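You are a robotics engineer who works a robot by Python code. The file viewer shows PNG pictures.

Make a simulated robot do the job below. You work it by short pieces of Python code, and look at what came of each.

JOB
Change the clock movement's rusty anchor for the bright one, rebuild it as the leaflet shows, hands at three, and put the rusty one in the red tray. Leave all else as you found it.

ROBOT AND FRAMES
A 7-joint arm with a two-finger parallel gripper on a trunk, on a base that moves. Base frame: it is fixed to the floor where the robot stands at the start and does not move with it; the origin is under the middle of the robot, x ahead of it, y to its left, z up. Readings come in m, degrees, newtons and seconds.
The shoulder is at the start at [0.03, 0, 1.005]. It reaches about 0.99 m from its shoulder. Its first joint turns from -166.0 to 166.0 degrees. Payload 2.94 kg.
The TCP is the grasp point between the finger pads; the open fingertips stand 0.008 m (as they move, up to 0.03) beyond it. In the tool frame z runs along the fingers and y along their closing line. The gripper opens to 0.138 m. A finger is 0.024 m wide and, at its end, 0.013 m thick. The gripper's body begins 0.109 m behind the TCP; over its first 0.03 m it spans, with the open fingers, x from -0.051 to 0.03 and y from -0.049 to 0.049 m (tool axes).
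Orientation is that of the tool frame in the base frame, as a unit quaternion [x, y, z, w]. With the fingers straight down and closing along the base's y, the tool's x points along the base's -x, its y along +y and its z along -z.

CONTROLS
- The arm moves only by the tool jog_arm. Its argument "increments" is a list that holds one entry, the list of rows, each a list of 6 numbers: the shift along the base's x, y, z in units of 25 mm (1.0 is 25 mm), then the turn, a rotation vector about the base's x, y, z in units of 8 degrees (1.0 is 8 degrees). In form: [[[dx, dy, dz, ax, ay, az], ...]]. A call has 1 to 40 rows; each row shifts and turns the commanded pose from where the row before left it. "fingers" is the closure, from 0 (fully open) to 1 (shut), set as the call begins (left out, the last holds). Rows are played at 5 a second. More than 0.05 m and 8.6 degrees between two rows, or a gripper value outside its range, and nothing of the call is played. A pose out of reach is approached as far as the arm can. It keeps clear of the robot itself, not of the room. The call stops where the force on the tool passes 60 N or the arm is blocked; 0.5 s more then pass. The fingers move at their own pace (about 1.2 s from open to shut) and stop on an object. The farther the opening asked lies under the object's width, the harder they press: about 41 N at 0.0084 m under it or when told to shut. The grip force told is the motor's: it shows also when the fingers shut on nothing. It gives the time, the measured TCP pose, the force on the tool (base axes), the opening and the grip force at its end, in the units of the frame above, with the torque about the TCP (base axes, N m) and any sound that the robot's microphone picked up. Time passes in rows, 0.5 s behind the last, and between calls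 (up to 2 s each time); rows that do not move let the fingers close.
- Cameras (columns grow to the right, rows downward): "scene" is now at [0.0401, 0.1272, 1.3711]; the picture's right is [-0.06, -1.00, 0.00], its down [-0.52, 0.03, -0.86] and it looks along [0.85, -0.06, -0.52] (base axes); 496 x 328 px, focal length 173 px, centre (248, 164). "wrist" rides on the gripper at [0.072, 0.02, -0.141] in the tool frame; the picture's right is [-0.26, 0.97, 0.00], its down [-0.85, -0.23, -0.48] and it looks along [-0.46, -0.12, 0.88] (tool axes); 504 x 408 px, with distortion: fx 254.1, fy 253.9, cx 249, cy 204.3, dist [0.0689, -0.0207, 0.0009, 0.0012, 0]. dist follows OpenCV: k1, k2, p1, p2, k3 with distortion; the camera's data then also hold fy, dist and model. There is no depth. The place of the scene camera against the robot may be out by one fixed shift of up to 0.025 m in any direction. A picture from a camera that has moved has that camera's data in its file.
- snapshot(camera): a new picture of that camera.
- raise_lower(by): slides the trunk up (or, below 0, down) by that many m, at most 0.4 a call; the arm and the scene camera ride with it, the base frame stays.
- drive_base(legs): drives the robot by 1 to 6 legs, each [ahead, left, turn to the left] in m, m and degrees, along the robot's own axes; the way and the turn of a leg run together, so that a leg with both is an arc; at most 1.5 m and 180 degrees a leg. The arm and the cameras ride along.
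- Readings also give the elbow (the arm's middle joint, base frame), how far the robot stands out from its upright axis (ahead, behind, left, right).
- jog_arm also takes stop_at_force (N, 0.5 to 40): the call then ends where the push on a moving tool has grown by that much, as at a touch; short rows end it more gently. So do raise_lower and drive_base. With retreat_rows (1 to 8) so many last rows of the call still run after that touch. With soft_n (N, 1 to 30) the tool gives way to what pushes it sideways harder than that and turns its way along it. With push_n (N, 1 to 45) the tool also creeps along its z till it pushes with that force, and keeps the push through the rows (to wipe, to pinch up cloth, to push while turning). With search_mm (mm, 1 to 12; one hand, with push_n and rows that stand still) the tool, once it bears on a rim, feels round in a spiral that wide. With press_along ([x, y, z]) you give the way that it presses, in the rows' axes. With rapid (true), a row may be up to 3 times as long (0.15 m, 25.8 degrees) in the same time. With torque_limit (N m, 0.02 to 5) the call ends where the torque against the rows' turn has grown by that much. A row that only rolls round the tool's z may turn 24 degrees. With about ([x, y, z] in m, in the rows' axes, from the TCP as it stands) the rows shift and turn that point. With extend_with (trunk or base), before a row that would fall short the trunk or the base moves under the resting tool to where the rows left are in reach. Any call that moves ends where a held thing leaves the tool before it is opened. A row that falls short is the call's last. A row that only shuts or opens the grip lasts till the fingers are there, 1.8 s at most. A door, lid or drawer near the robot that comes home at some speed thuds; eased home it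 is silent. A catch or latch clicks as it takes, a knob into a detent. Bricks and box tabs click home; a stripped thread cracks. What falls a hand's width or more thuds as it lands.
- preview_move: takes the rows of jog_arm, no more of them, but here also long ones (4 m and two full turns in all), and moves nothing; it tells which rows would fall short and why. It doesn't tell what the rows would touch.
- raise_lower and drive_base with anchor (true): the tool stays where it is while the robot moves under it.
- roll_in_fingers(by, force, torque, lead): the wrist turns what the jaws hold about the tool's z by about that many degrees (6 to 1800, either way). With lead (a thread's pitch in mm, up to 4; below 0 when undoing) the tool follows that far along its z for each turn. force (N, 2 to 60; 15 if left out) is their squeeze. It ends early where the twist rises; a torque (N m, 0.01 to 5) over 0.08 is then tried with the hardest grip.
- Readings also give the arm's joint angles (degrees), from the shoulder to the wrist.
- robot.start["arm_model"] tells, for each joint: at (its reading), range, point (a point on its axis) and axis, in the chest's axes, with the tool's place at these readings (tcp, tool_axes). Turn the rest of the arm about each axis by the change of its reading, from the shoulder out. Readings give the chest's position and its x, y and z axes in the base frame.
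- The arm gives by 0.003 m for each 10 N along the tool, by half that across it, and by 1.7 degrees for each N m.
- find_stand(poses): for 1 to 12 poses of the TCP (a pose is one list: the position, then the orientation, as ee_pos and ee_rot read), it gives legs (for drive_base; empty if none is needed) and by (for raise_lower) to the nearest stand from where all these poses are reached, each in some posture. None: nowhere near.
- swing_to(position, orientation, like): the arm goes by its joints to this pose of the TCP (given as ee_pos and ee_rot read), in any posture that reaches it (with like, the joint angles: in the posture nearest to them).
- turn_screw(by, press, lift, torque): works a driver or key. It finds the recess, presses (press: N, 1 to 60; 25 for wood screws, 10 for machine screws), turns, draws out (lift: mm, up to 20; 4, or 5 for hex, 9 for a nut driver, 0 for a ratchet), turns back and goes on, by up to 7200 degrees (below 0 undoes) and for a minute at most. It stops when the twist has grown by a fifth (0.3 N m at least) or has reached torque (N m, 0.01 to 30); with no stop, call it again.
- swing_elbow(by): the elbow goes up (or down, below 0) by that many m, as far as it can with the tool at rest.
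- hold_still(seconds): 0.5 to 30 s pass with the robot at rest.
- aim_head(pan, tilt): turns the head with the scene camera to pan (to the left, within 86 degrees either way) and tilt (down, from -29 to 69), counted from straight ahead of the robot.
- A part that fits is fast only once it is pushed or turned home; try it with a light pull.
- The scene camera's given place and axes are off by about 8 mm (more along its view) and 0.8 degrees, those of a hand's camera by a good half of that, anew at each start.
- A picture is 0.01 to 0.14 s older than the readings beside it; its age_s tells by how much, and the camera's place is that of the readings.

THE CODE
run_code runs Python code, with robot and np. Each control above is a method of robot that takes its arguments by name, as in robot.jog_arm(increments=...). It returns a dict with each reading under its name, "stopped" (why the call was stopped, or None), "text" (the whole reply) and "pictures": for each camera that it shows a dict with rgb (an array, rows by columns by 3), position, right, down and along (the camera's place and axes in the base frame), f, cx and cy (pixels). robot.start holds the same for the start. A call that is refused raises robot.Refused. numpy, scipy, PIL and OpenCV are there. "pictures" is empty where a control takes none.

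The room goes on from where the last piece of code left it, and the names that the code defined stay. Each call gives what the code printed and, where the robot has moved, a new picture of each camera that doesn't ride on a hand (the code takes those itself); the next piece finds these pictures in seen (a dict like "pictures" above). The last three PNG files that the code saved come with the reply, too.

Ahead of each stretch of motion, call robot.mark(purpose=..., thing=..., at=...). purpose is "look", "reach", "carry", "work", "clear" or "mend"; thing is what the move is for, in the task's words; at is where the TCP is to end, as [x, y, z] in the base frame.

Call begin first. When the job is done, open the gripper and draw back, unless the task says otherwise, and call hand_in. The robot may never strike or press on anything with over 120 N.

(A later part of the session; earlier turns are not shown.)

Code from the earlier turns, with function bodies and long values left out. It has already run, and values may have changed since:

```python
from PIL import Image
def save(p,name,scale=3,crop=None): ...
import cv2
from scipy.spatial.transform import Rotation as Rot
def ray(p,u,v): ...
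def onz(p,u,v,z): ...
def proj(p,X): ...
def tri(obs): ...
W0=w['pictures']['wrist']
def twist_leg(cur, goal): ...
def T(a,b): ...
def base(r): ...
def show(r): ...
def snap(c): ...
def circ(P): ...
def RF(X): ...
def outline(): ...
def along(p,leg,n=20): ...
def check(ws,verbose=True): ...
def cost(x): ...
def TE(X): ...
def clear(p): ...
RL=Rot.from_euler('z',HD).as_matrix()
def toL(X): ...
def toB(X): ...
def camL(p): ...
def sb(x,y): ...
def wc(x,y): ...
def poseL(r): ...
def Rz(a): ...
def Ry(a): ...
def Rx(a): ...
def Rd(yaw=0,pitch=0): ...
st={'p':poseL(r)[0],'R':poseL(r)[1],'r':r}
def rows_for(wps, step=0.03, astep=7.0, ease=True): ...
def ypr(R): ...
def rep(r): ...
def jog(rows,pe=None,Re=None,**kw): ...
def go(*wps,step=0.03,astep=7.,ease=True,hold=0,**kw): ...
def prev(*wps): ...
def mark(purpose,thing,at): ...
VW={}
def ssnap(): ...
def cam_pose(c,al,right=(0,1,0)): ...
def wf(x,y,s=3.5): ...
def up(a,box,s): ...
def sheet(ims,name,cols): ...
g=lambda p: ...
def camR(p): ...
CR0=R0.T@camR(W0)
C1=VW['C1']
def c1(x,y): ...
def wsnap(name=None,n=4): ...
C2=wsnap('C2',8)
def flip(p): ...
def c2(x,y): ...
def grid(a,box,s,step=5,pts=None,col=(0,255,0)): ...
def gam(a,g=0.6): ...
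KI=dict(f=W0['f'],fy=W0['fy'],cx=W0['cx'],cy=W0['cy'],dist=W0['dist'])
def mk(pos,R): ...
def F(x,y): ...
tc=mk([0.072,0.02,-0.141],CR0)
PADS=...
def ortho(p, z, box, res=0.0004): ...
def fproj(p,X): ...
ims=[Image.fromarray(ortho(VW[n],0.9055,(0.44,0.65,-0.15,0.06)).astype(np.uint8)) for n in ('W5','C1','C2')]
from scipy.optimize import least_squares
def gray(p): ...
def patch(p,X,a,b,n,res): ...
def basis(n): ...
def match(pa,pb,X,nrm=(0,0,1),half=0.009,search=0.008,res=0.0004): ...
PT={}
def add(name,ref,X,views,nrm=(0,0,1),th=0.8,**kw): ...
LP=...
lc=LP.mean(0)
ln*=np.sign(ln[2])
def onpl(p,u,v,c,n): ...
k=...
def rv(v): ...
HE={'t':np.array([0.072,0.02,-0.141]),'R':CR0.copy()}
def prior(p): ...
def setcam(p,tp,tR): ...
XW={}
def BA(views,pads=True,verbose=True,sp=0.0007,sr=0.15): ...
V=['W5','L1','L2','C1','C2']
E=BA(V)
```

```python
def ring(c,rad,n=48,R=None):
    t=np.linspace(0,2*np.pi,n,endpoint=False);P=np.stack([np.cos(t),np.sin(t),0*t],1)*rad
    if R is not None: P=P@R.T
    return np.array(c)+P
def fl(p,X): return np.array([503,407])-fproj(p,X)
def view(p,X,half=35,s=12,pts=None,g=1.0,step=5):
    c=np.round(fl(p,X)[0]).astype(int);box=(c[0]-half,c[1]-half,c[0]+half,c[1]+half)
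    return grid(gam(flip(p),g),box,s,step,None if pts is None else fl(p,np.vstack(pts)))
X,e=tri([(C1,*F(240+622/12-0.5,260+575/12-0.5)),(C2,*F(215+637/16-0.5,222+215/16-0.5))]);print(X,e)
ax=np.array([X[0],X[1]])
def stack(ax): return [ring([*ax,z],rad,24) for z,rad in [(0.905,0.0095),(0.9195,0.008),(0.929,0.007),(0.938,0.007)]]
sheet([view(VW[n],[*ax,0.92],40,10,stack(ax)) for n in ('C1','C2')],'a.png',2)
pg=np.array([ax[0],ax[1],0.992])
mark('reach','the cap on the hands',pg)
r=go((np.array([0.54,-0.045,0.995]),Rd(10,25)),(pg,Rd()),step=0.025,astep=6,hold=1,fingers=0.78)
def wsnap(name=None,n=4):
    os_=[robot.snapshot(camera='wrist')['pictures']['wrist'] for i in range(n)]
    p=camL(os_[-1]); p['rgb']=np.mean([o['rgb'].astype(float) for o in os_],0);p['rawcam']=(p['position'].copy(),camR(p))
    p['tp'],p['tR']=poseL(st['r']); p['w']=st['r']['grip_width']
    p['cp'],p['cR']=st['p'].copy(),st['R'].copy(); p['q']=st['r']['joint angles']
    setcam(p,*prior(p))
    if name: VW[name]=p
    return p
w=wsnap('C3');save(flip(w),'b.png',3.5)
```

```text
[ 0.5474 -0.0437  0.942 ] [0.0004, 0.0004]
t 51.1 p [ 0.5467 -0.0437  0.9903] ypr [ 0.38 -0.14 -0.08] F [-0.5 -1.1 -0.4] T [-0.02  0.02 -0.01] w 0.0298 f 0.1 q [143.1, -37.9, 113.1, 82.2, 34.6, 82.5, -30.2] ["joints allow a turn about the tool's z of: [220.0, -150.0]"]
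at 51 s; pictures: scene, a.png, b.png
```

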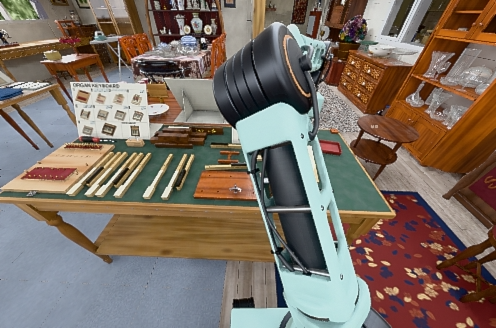

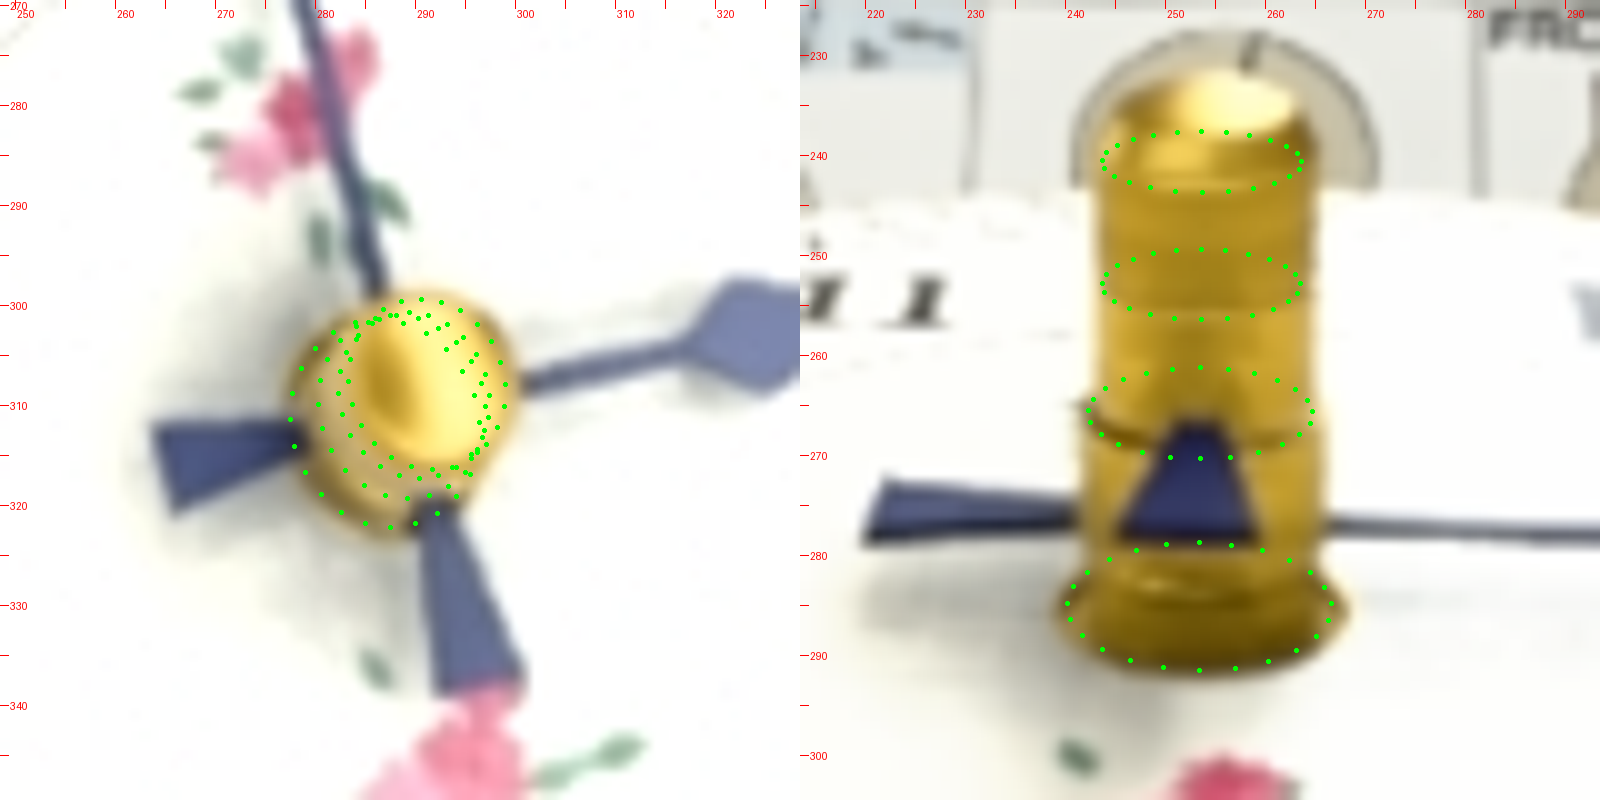

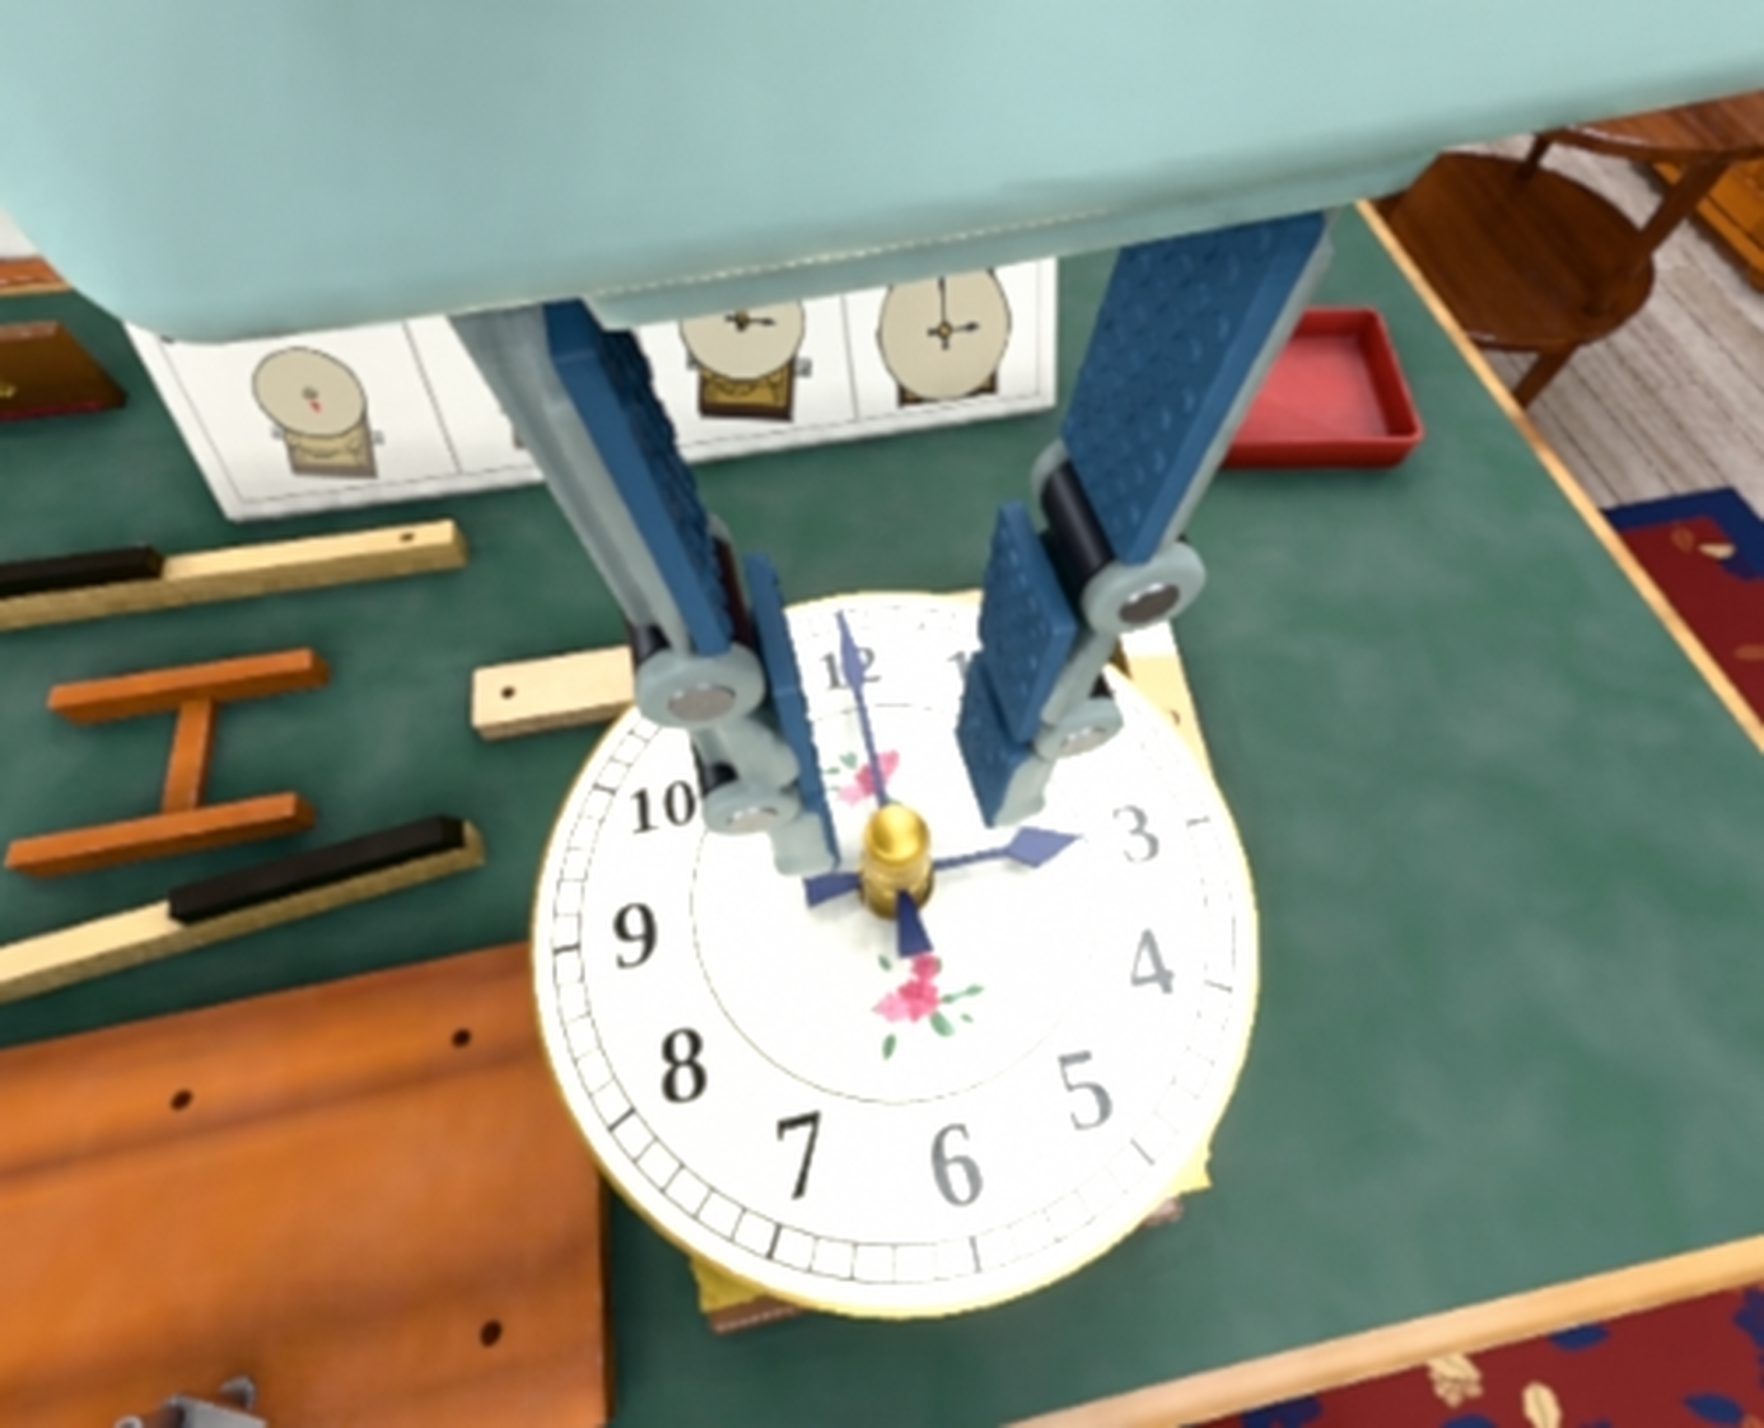

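```python
REF={}
def nrm_of(n): return ln if n[0]=='l' else (0,0,1)
def link(v,names=None,refs=None,th=0.85,search=0.005):
    k=0
    for n in (names or list(PT)):
        if n not in XW or n not in PT: continue
        X=XW[n]
        cand=[u for u in PT[n] if u!=v and (refs is None or u in refs)]
        if not cand: continue
        dv=(VW[v]['position']-X);dv/=np.linalg.norm(dv)
        u=max(cand,key=lambda u:dv@(VW[u]['position']-X)/np.linalg.norm(VW[u]['position']-X))
        kw=dict(half=0.014,res=0.0007,search=0.008) if n[0]=='l' else dict(half=HALF.get(n,0.009 if n[0] in 'n' else 0.005),search=search)
        uv,c=match(VW[u],VW[v],X,nrm_of(n),**kw)
        if uv is not None and c>th: PT[n][v]=uv+(PT[n][u]-fproj(VW[u],X)[0]);k+=1
    return k
HALF={}
print(link('C3'))
C3=VW['C3']
for k in (6,7):
    a=np.radians(-30*k-2.8);X=np.array([0.5474+0.068*np.cos(a),-0.0438+0.068*np.sin(a),0.9049]);print(add('n%d'%k,'C3',X,['C2'],th=0.7))
print(add('h4','C3',onz(C3,*wf(490,1332),0.794),['W5'],th=0.7,half=0.005))
V=['W5','L1','L2','C1','C2','C3'];E=BA(V)
print({k:round(e,2) for k,e in E.items() if e>0.4})
sheet([grid(gam(flip(C3),0.8),(195,170,325,270),12)],'a.png',1)
```

```text
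13
['C3', 'C2']
['C3', 'C2']
['C3', 'W5']
HE [-2.2   1.03 -4.29  0.26  0.09 -0.5 ] +- [0.46 0.37 0.97 0.11 0.13 0.08] pads [-0.21 -0.54 -3.88 -3.64  0.37] +- [0.21 0.19 1.21 1.1  0.36]
W5 9 rms 0.03 est-cmd [0.73 0.23 0.18] [-0.04 -0.08  0.11] read-cmd [0. 0. 0.] [0. 0. 0.]
L1 36 rms 0.03 est-cmd [ 0.07  0.29 -0.69] [-0.01  0.07 -0.06] read-cmd [ 0.35  0.89 -1.94] [-0.01  0.2  -0.01]
L2 35 rms 0.03 est-cmd [-0.42 -0.07 -0.89] [-0.01  0.09 -0.03] read-cmd [-0.48 -0.34 -0.94] [-0.01  0.2  -0.01]
C1 26 rms 0.06 est-cmd [ 0.24  0.3  -0.09] [ 0.19 -0.07  0.17] read-cmd [ 0.28 -0.89 -0.9 ] [0.36 0.03 0.16]
C2 52 rms 0.05 est-cmd [-0.23 -0.58 -0.33] [ 0.13  0.02 -0.19] read-cmd [-0.62  0.33  0.  ] [ 0.15  0.1  -0.2 ]
C3 16 rms 0.04 est-cmd [-0.84 -0.17 -0.37] [-0.15  0.03  0.22] read-cmd [-0.69 -0.01 -1.7 ] [-0.08  0.14  0.38]
pads [ 0.8 -1.1  0.7 -1.  -0.7 -0.1 -0.3 -0.3 -0.6  1.  -0.8  1.1  0.5  0.4
  0.5 -0.2]
{}
at 51 s; pictures: a.png
```

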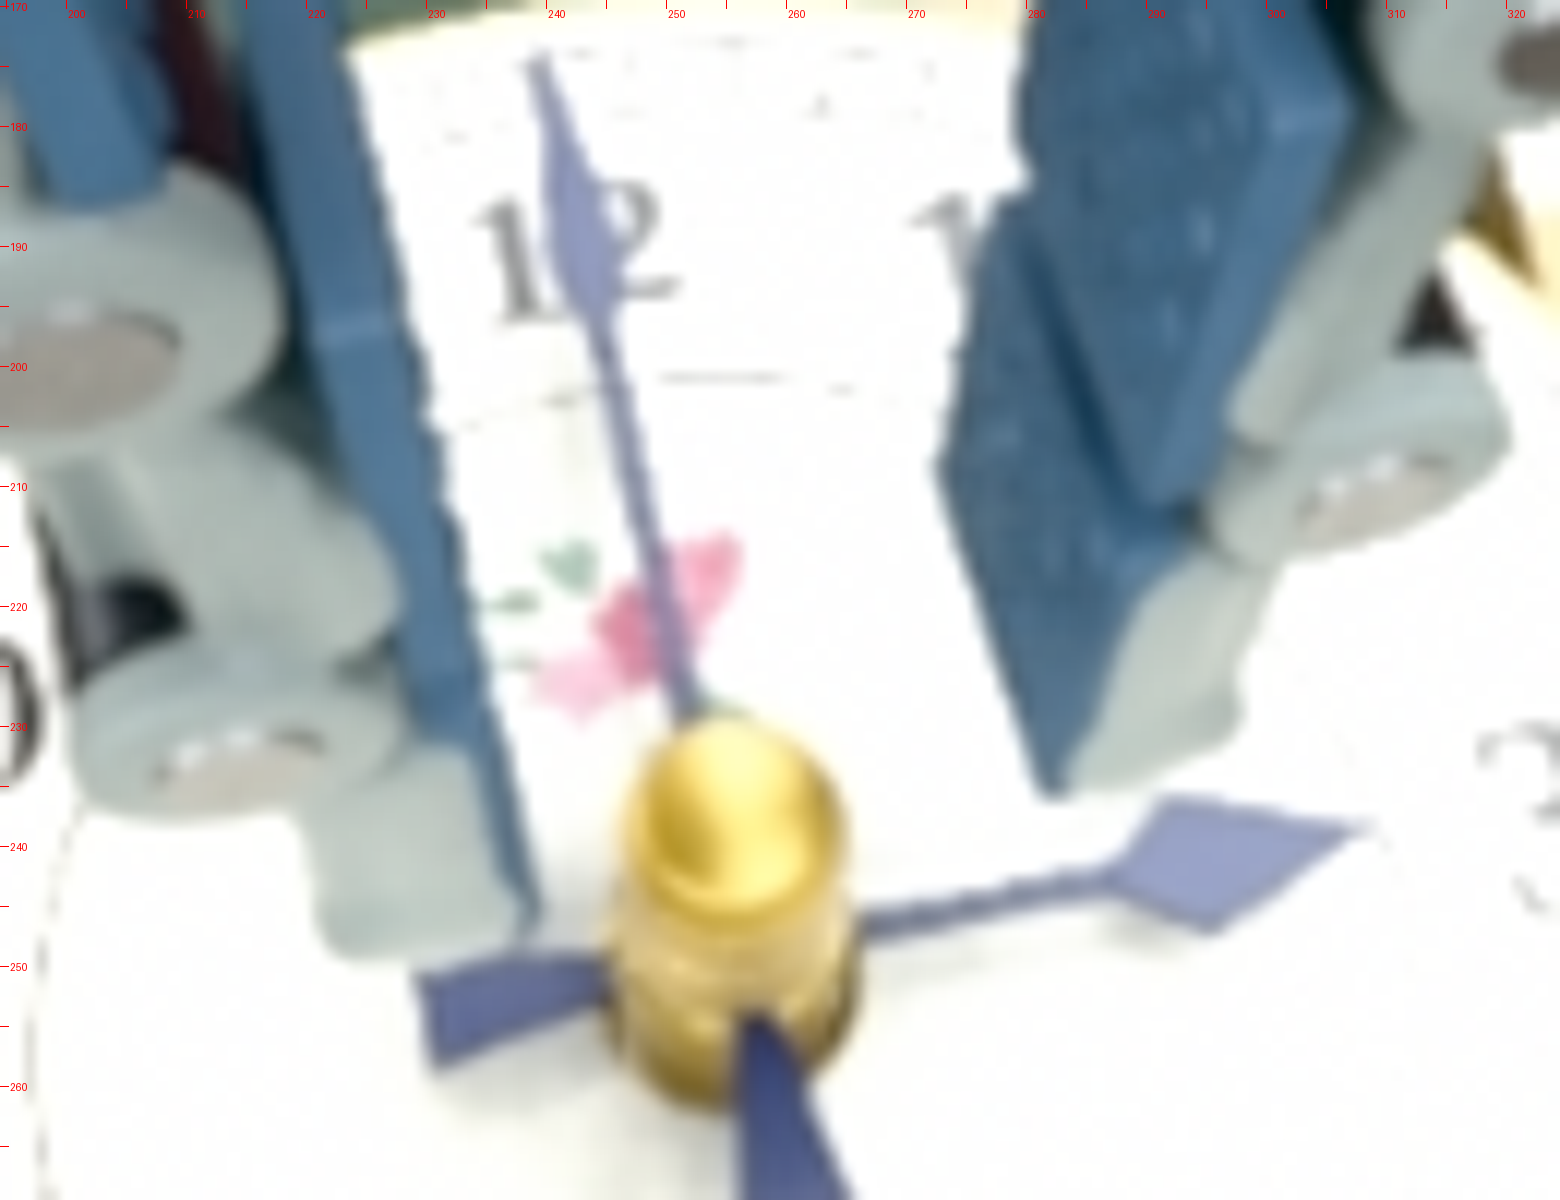

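```python
def toolcam(): return mk(HE['t'],HE['R'])
tc=toolcam()
for (x,y,sx) in [(281.2,236.3,1),(272.3,208.3,-1),(239.6,247.0,1)]:
    o,d=ray(tc,*F(x,y));print((o+d*(sx*0.0118-o[0])/d[0])*1000)
for z in (0.026,0.028,0.030):
    print(z,fl(tc,[[0.012,-0.0149,z],[-0.012,-0.0149,z],[0.012,0.0149,z]]).ravel())
```

```text
[ 11.8    -15.0461  25.7222]
[-11.8    -15.5737  26.727 ]
[11.8    15.4401 26.3765]
0.026 [281.0556 236.7448 271.4429 207.8367 240.3946 246.9068]
0.028 [280.785  237.7387 271.2736 209.0327 240.5139 247.824 ]
0.03 [280.5196 238.714  271.1074 210.2073 240.6308 248.7236]
at 51 s; pictures: none, as the robot has not moved
```

```python
TIP=0.028
def clo(w): return float(np.clip(1-(w+0.0005)/0.138,0,1))
def locate(v,verbose=True,sp=0.001,sr=0.2):
    p=VW[v];ns=[n for n in PT if v in PT[n] and n in XW];X=np.array([XW[n] for n in ns]).reshape(-1,3);U=np.array([PT[n][v] for n in ns]).reshape(-1,2);tp0,tR0=prior(p)
    def res(d):
        tp=tp0+d[:3]*1e-3;tR=rv(np.radians(d[3:]))@tR0
        e=(fproj(mk(tp+tR@HE['t'],tR@HE['R']),X)-U).ravel()/0.15
        return np.r_[np.sign(e)*np.sqrt(2*(np.sqrt(1+e*e)-1)),d[:3]*1e-3/sp,d[3:]/sr]
    o=least_squares(res,np.zeros(6));d=o.x;setcam(p,tp0+d[:3]*1e-3,rv(np.radians(d[3:]))@tR0)
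    e=np.linalg.norm(fproj(p,X)-U,axis=1) if len(ns) else np.zeros(1)
    for n,q in zip(ns,e):
        if q>0.8: PT[n].pop(v)
    if verbose: print(v,len(ns),'pts med %.2f max %.2f'%(np.median(e),e.max()),'est',p['ep'],'est-cmd',np.round((p['ep']-p['cp'])*1e3,2),np.round(Rot.from_matrix(p['eR']@p['cR'].T).as_rotvec(degrees=True),2))
    return p
def look(v,**kw):
    p=wsnap(v);link(v,**kw);return locate(v)
def tipof(p,d=TIP): return p['ep']+p['eR'][:,2]*d
def err(p,d=TIP): return tipof(p,d)-(p['cp']+p['cR'][:,2]*d)
X,e=tri([(C1,*F(240+622/12-0.5,260+575/12-0.5)),(C2,*F(254.3,234.9)),(C3,*F(255.8,236.6))]);print(X,e)
ax=np.array([X[0],-0.044])
E3=err(C3);print(E3)
pg=np.array([ax[0],ax[1],0.9318+TIP])-E3
mark('reach','the cap on the hands',pg)
r=go((pg,Rd()),step=0.012,hold=1,fingers=clo(0.024))
w=look('C4');print('tip',tipof(w))
def stack(ax): return [ring([*ax,z],rad,24) for z,rad in [(0.905,0.01),(0.9195,0.0085),(0.929,0.0075),(0.938,0.0075)]]
sheet([view(VW[n],[*ax,0.925],40,10,stack(ax)) for n in ('C3','C4')],'a.png',2)
```

```text
[ 0.5477 -0.0437  0.9418] [0.0006, 0.0003, 0.0003]
[-0.0009 -0.0002 -0.0004]
t 52.4 p [ 0.5489 -0.0446  0.9589] ypr [ 0.38 -0.    0.  ] F [-0.  -0.1 -0.2] T [-0.01  0.02  0.06] w 0.0241 f 0.1 q [143.1, -39.6, 114.0, 85.4, 36.3, 78.7, -31.6] ["joints allow a turn about the tool's z of: [220.0, -150.0]"]
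C4 14 pts med 0.07 max 0.92 est [ 0.5482 -0.0445  0.9605] est-cmd [-0.4  -0.7   0.33] [-0.13 -0.01  0.21]
tip [ 0.5482 -0.0445  0.9325]
at 52 s; pictures: scene, a.png
```

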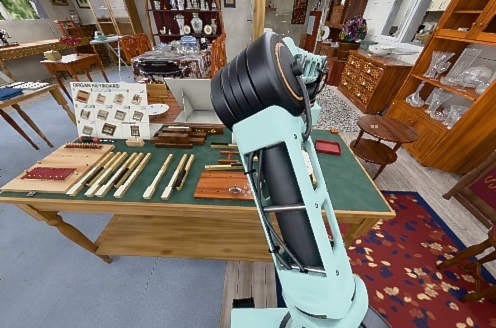

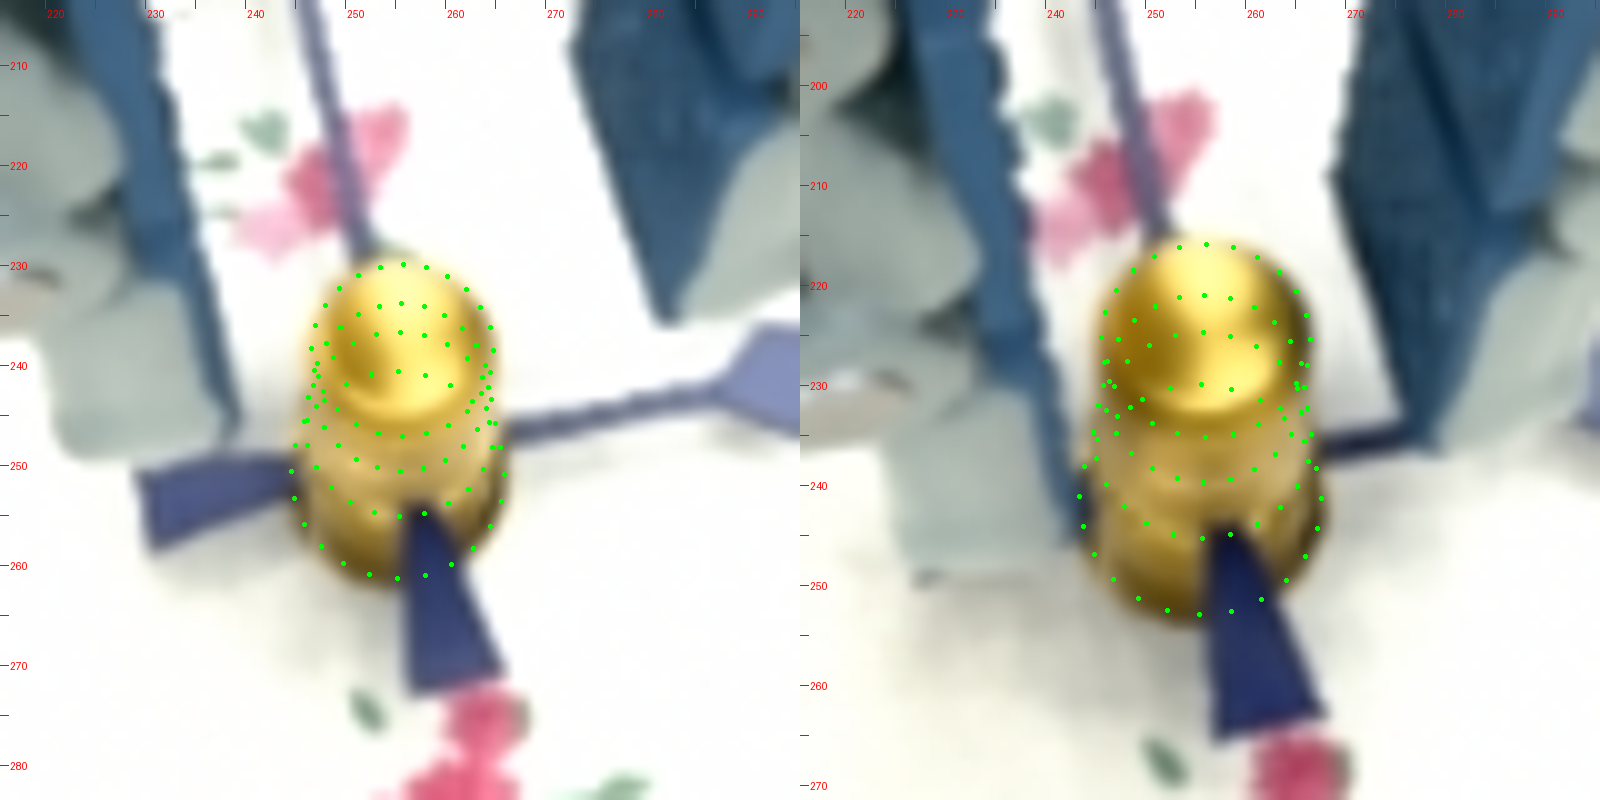

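```python
def rel(d,R=None): return (st['p']+np.array(d,float),R)
r=go(rel([-0.0005,0.0005,-0.0007]),hold=3,fingers=clo(0.0105))
w=look('C5');print('tip',tipof(w))
mark('work','pull the cap off',st['p']+[0,0,0.02])
r=go(rel([0,0,0.006]),step=0.0015,ease=False,stop_at_force=8,hold=2)
w=look('C6');print('tip',tipof(w))
sheet([view(VW[n],[*ax,0.925],40,10) for n in ('C5','C6')],'a.png',2)
```

```text
t 53.3 p [ 0.5476 -0.0437  0.9582] ypr [ 0.38 -0.03 -0.11] F [-0.3  0.1  0.2] T [-0.04  0.01 -0.04] w 0.0159 f 19.6 q [142.9, -39.6, 114.0, 85.5, 36.3, 78.6, -31.5] ['mean force: [-0.36, -0.04, 1.4]', "joints allow a turn about the tool's z of: [220.0, -150.0]"]
C5 14 pts med 0.06 max 1.05 est [ 0.5481 -0.0435  0.9601] est-cmd [ 0.05 -0.27  0.59] [-0.17 -0.04  0.22]
tip [ 0.5481 -0.0436  0.9321]
t 54.7 p [ 0.5483 -0.0435  0.964 ] ypr [ 0.38 -0.03 -0.11] F [-0.6  0.2 -0.5] T [ 0.01 -0.02  0.  ] w 0.0159 f 19.9 q [142.8, -39.2, 113.6, 85.1, 36.1, 79.2, -31.3] ['mean force: [0.03, -0.13, 0.19]', "joints allow a turn about the tool's z of: [220.0, -150.0]", 'heard: pop']
C6 14 pts med 0.06 max 0.78 est [ 0.5473 -0.0435  0.9655] est-cmd [-0.73 -0.24  0.06] [-0.15 -0.09  0.24]
tip [ 0.5474 -0.0436  0.9375]
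at 55 s; pictures: scene, a.png
```

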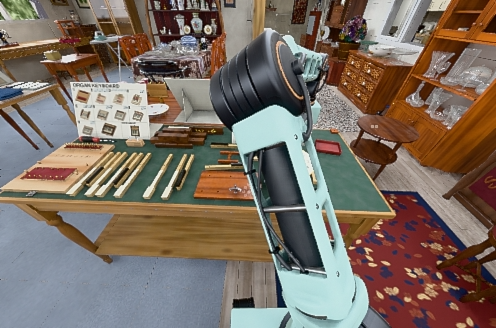

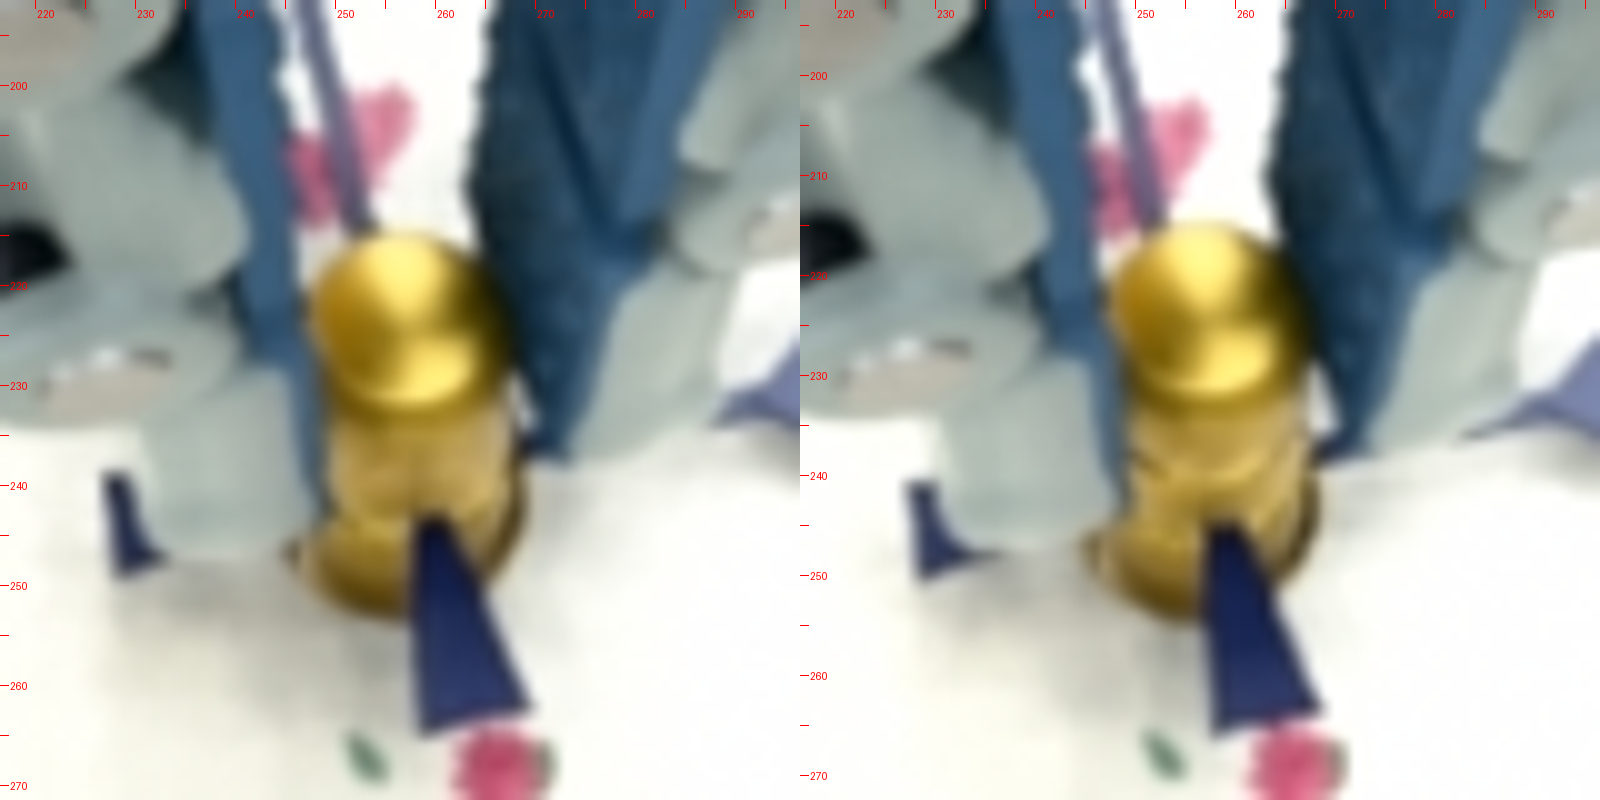

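```python
from PIL import ImageDraw
def omap(p,z,box,res=0.0005,tick=0.02,marks=None,g=1.0):
    im=Image.fromarray(gam(ortho(p,z,box,res),g).astype(np.uint8));d=ImageDraw.Draw(im)
    for x in np.arange(np.ceil(box[0]/tick)*tick,box[1],tick):
        Y=(box[1]-x)/res;d.line([(0,Y),(10,Y)],fill=(255,0,255));d.text((12,Y-5),'%.3f'%x,fill=(255,0,255))
    for y in np.arange(np.ceil(box[2]/tick)*tick,box[3],tick):
        X=(box[3]-y)/res;d.line([(X,0),(X,10)],fill=(255,0,255));d.text((X-12,12),'%.3f'%y,fill=(255,0,255))
    if marks is not None:
        for m in marks:
            X=(box[3]-m[1])/res;Y=(box[1]-m[0])/res;d.ellipse([X-1.5,Y-1.5,X+1.5,Y+1.5],fill=(0,255,0))
    return im
omap(VW['W5'],0.794,(0.38,0.85,-0.05,0.45),0.0005,0.05).save('a.png')
omap(VW['C3'],0.775,(0.38,0.90,-0.50,0.35),0.0006,0.05).save('b.png')
CAP=dict(tip=tipof(VW['C5']),w=0.0159,cmd=VW['C5']['cp'].copy())
```

```text
at 55 s; pictures: a.png, b.png
```

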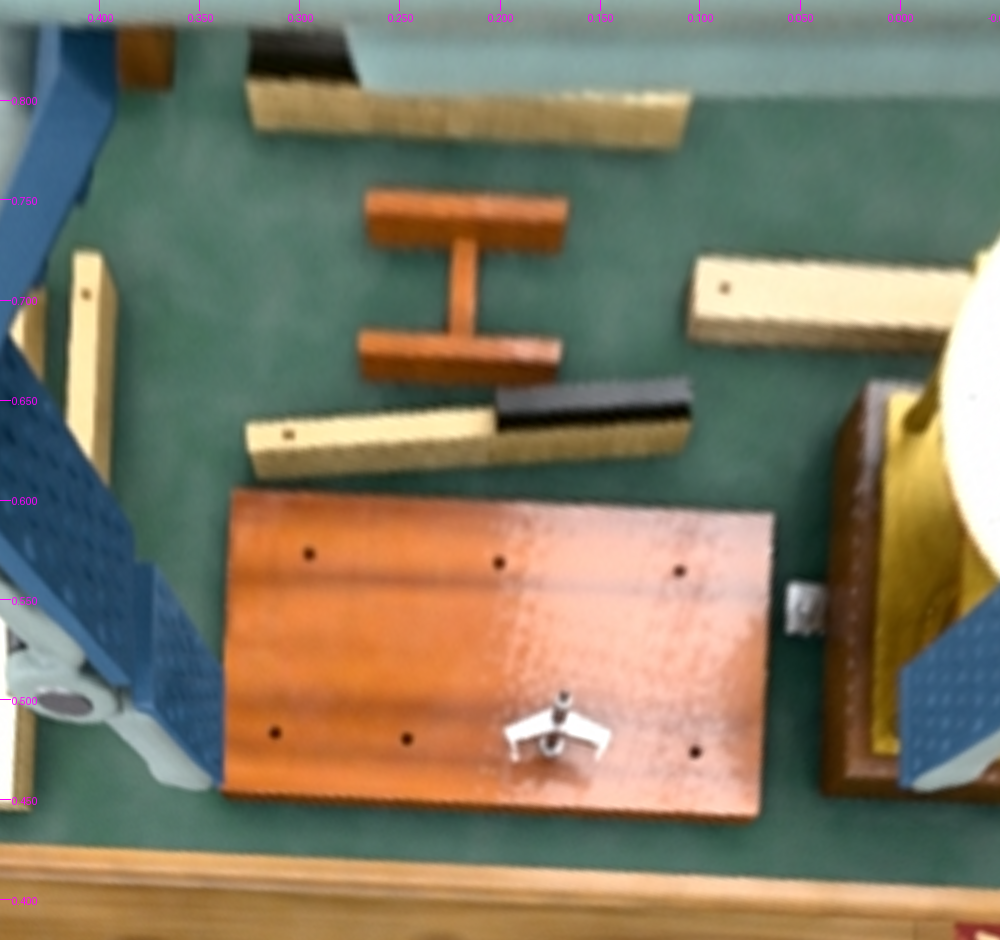

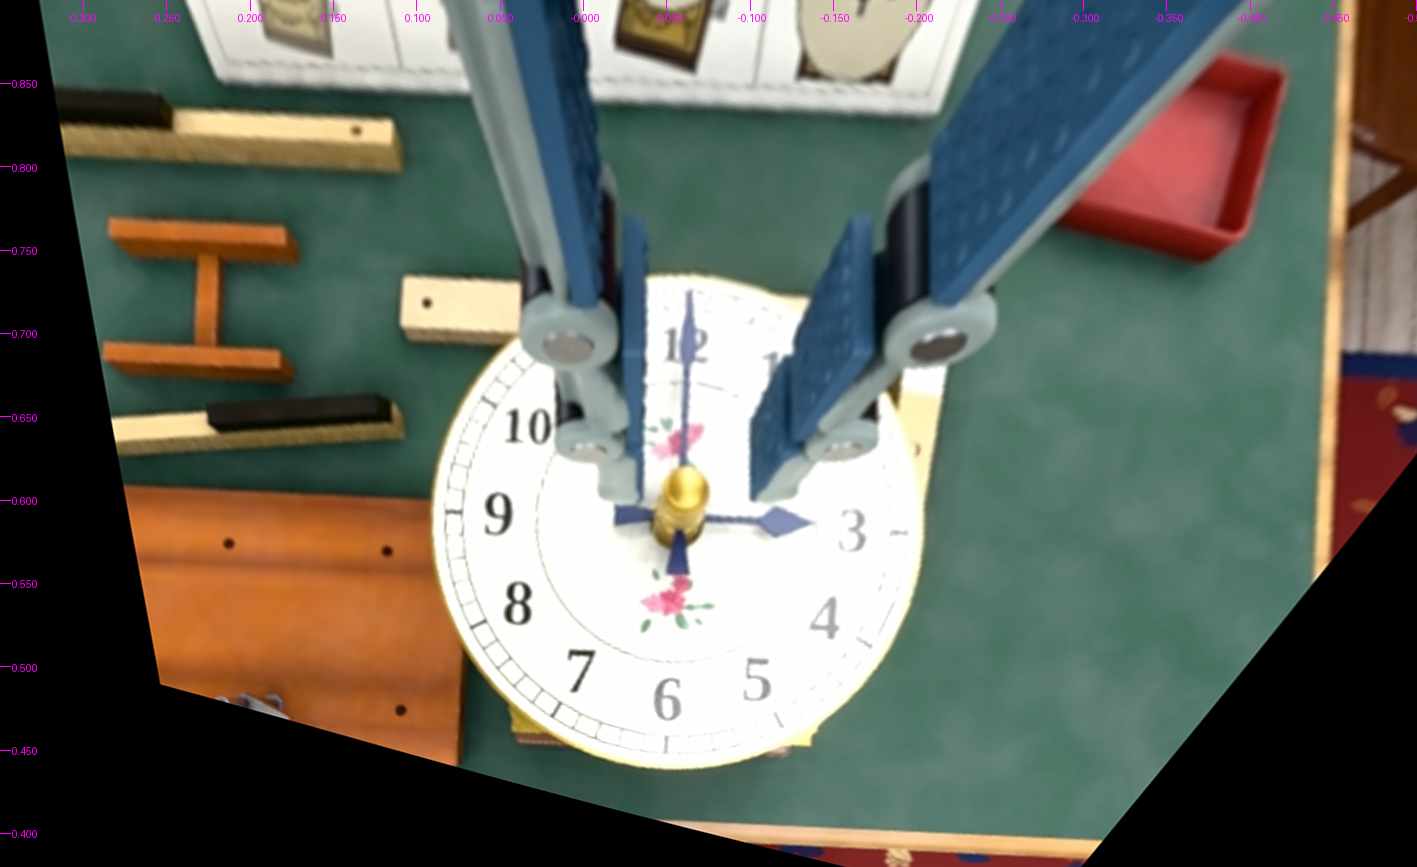

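```python
def P(x,y,ztip,d=TIP): return np.array([x,y,ztip+d])
mark('carry','the cap to the board',P(0.53,0.135,0.797))
r=go(rel([0,0,0.012]),(P(0.546,-0.02,0.965),Rd()),(P(0.535,0.09,0.95),Rd()),(P(0.53,0.135,0.89),Rd()),(P(0.53,0.135,0.804),Rd()),step=0.025,hold=1)
w=look('B1');print('tip',tipof(w));save(flip(w),'a.png',3.5)
```

```text
t 58.1 p [0.5301 0.1337 0.8317] ypr [0.27 0.06 0.22] F [ 0.2  0.7 -0.6] T [ 0.04  0.   -0.01] w 0.0159 f 19.5 q [124.6, -48.4, 119.1, 95.6, 46.5, 64.8, -18.9] ["joints allow a turn about the tool's z of: [200.0, -170.0]"]
B1 3 pts med 0.02 max 0.03 est [0.5307 0.1349 0.8322] est-cmd [ 0.71 -0.14  0.2 ] [ 0.02 -0.02  0.23]
tip [0.5307 0.1349 0.8042]
at 58 s; pictures: scene, a.png
```

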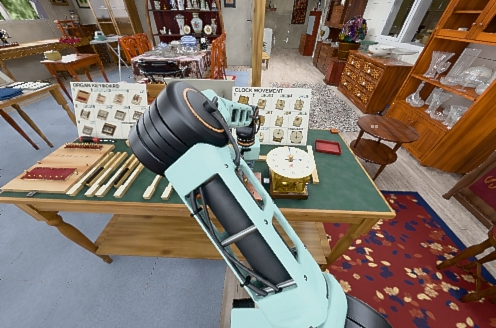

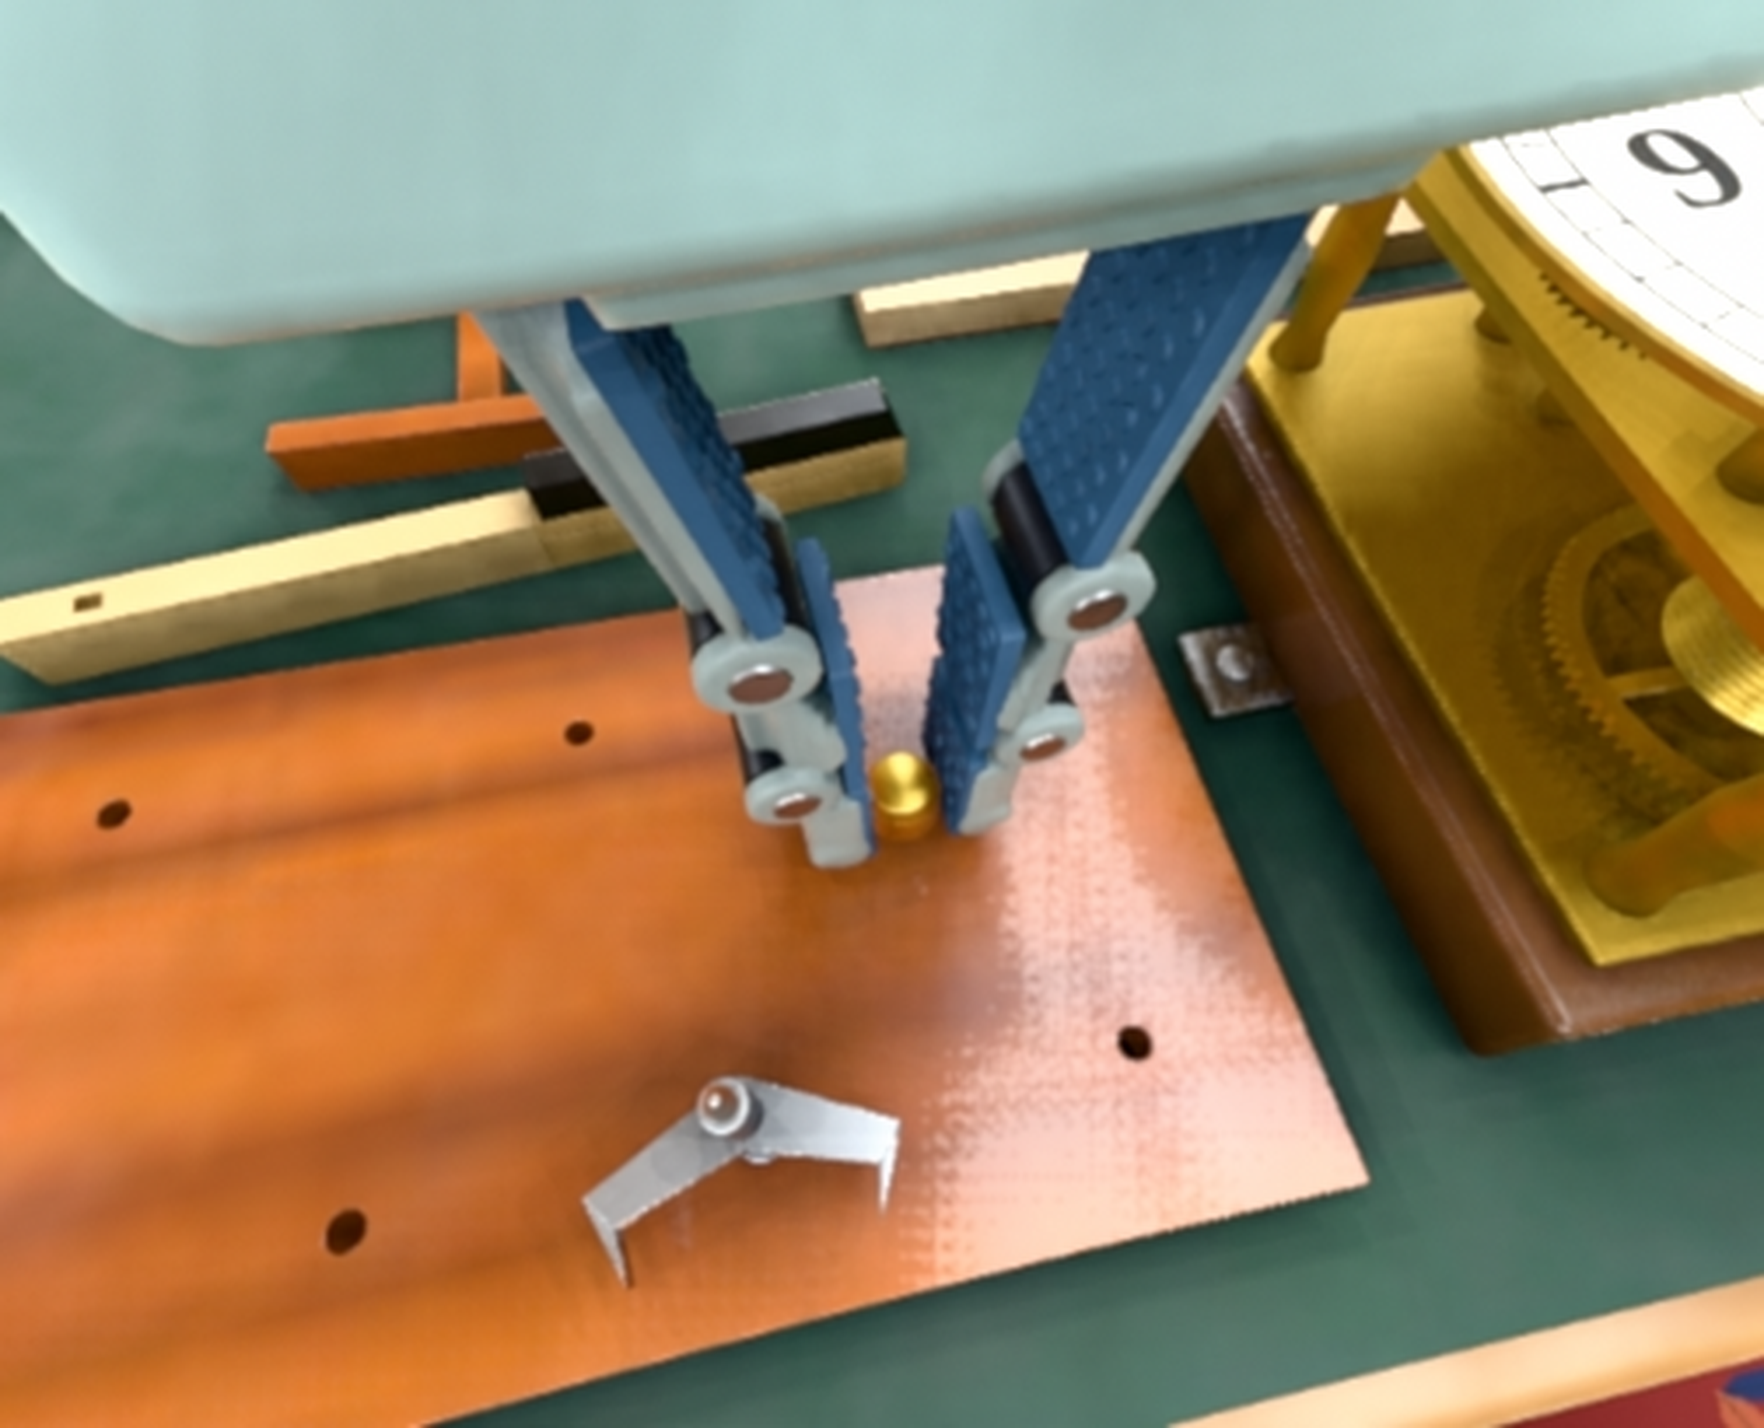

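```python
def touch(dist,f=2.5,step=0.0008,pre=0.,**kw):
    rows=[]
    if pre>0: rows+=rows_for([rel([0,0,-pre])],0.004,7,False)[0]
    n=int(np.ceil((dist-pre)/step));rows+=[[0.,0.,-(dist-pre)/n/0.025,0.,0.,0.]]*n
    return jog(rows,st['p']+[0,0,-dist],st['R'],stop_at_force=f,**kw)
B1=VW['B1']
print(add('h2','B1',onz(B1,*wf(346,1231),0.794),['W5'],th=0.7,half=0.005),add('key','B1',onz(B1,*wf(88,602),0.8),['W5','C1'],th=0.7,half=0.005))
V+=['C4','B1'];E=BA(V);print({k:round(e,2) for k,e in E.items() if e>0.4})
r=touch(0.010,pre=0.004)
w=look('B2');print('tip',tipof(w))
```

```text
['B1', 'W5'] ['B1', 'W5']
HE [-2.18  1.07 -4.5   0.28  0.12 -0.52] +- [0.44 0.36 0.84 0.1  0.12 0.07] pads [-0.2  -0.53 -3.92 -3.72  0.43] +- [0.21 0.19 1.14 1.01 0.35]
W5 11 rms 0.04 est-cmd [0.76 0.24 0.1 ] [-0.02 -0.07  0.08] read-cmd [0. 0. 0.] [0. 0. 0.]
L1 36 rms 0.03 est-cmd [ 0.06  0.28 -0.81] [ 0.    0.08 -0.06] read-cmd [ 0.35  0.89 -1.94] [-0.01  0.2  -0.01]
L2 35 rms 0.03 est-cmd [-0.45 -0.03 -0.99] [-0.    0.1  -0.04] read-cmd [-0.48 -0.34 -0.94] [-0.01  0.2  -0.01]
C1 26 rms 0.06 est-cmd [ 0.21  0.31 -0.25] [ 0.2  -0.07  0.15] read-cmd [ 0.28 -0.89 -0.9 ] [0.36 0.03 0.16]
C2 52 rms 0.05 est-cmd [-0.16 -0.55 -0.37] [ 0.14  0.01 -0.18] read-cmd [-0.62  0.33  0.  ] [ 0.15  0.1  -0.2 ]
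C3 16 rms 0.04 est-cmd [-0.89 -0.17 -0.52] [-0.15  0.03  0.2 ] read-cmd [-0.69 -0.01 -1.7 ] [-0.08  0.14  0.38]
C4 13 rms 0.04 est-cmd [-0.38 -0.75 -0.  ] [-0.09  0.03  0.18] read-cmd [ 0.32 -0.89 -1.27] [0.   0.   0.38]
B1 5 rms 0.03 est-cmd [ 0.54 -0.23  0.02] [ 0.07 -0.04  0.16] read-cmd [ 0.06 -1.33 -0.3 ] [ 0.22 -0.06  0.27]
pads [ 0.9 -1.   0.7 -0.9 -0.7 -0.2 -0.3 -0.3 -0.6  1.  -0.8  1.2  0.5  0.3
  0.5 -0.2]
{}
t 60.4 p [0.53   0.1331 0.824 ] ypr [0.27 0.06 0.22] F [-0.1  0.3  0.1] T [0.   0.   0.03] w 0.0159 f 19.5 q [124.7, -48.9, 119.5, 96.0, 47.1, 64.0, -19.4] ["joints allow a turn about the tool's z of: [200.0, -170.0]", "stopped in row 9: the force on the tool changed by as much as was asked; the commanded pose now lies on the row's line, as far along as the tool got"]
B2 5 pts med 0.05 max 0.22 est [0.5297 0.1345 0.8245] est-cmd [-0.32  1.36  0.53] [-0.06  0.03 -0.08]
tip [0.5297 0.1346 0.7965]
at 60 s; pictures: scene
```

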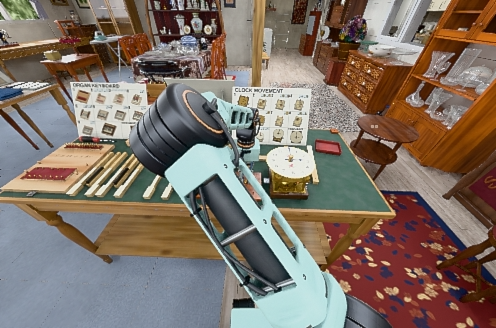

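```python
def jog(rows,pe=None,Re=None,**kw):
    p0,R0_=st['p'].copy(),st['R'].copy()
    r=robot.jog_arm(increments=[rows],**kw); st['r']=r
    if r['stopped'] and "row's line" in r['stopped']:
        A=np.array(rows);PP=p0+np.vstack([np.zeros(3),np.cumsum(A[:,:3]@RL*0.025,0)]);m=poseL(r)[0]
        import re;k=int(re.search(r'row (\d+)',r['stopped']).group(1));best=None;R=R0_;Rs_=[R0_]
        for a in A: Rs_.append(rv(np.radians(a[3:]@RL*8))@Rs_[-1])
        for i in range(0,min(k+1,len(A))):
            d=PP[i+1]-PP[i];t=np.clip((m-PP[i])@d/max(d@d,1e-12),0,1);q=PP[i]+t*d
            if best is None or np.linalg.norm(q-m)<best[0]: best=(np.linalg.norm(q-m),q,rv(t*np.radians(A[i,3:]@RL*8))@Rs_[i])
        st['p'],st['R']=best[1],best[2]
    elif r['stopped'] or pe is None: st['p'],st['R']=poseL(r)
    else: st['p'],st['R']=pe,Re
    rep(r); return r
st['p']=np.array([0.53,0.135,0.8243]);st['R']=Rd();VW['B2']['cp'],VW['B2']['cR']=st['p'].copy(),Rd();locate('B2')
CAP['park']=tipof(VW['B2']);CAP['parkcmd']=st['p'].copy()
def fingers(w,n=2): return jog([[0.]*6]*n,st['p'],st['R'],fingers=clo(w))
mark('clear','the cap',P(0.53,0.135,0.83))
r=fingers(0.026,1)
w=look('B3')
mark('reach','the minute hand',P(*ax,0.923))
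r=go((P(0.53,0.135,0.89),Rd()),(P(0.535,0.09,0.95),Rd()),(P(0.546,-0.02,0.962),Rd()),(P(ax[0],ax[1],0.95),Rd()),step=0.03,hold=1)
w=look('C7');print('tip',tipof(w))
sheet([view(VW['B3'],CAP['park'],40,10),view(w,[*ax,0.925],40,10)],'a.png',2)
```

```text
B2 5 pts med 0.06 max 0.18 est [0.5296 0.1346 0.8247] est-cmd [-0.36 -0.42  0.37] [ 0.08 -0.07  0.18]
t 61.1 p [0.53   0.1331 0.824 ] ypr [0.27 0.06 0.22] F [-0.4  0.1 -0.7] T [ 0.03 -0.04 -0.01] w 0.0266 f 0.1 q [124.7, -48.9, 119.5, 96.0, 47.1, 64.0, -19.4] ['mean force: [-0.3, -0.31, 0.02]', "joints allow a turn about the tool's z of: [200.0, -170.0]"]
B3 5 pts med 0.06 max 0.17 est [0.5296 0.1346 0.8247] est-cmd [-0.39 -0.42  0.39] [ 0.07 -0.07  0.17]
t 64.0 p [ 0.5472 -0.0458  0.9798] ypr [0.27 0.09 0.33] F [-0.1  0.  -0.2] T [-0.   -0.01  0.02] w 0.0266 f 0.1 q [142.7, -39.5, 111.6, 83.5, 37.0, 81.8, -32.0] ["joints allow a turn about the tool's z of: [220.0, -150.0]"]
C7 16 pts med 0.05 max 0.39 est [ 0.5472 -0.0452  0.9792] est-cmd [-0.53 -1.22  1.22] [ 0.29 -0.06  0.16]
tip [ 0.5472 -0.0451  0.9512]
at 64 s; pictures: scene, a.png
```

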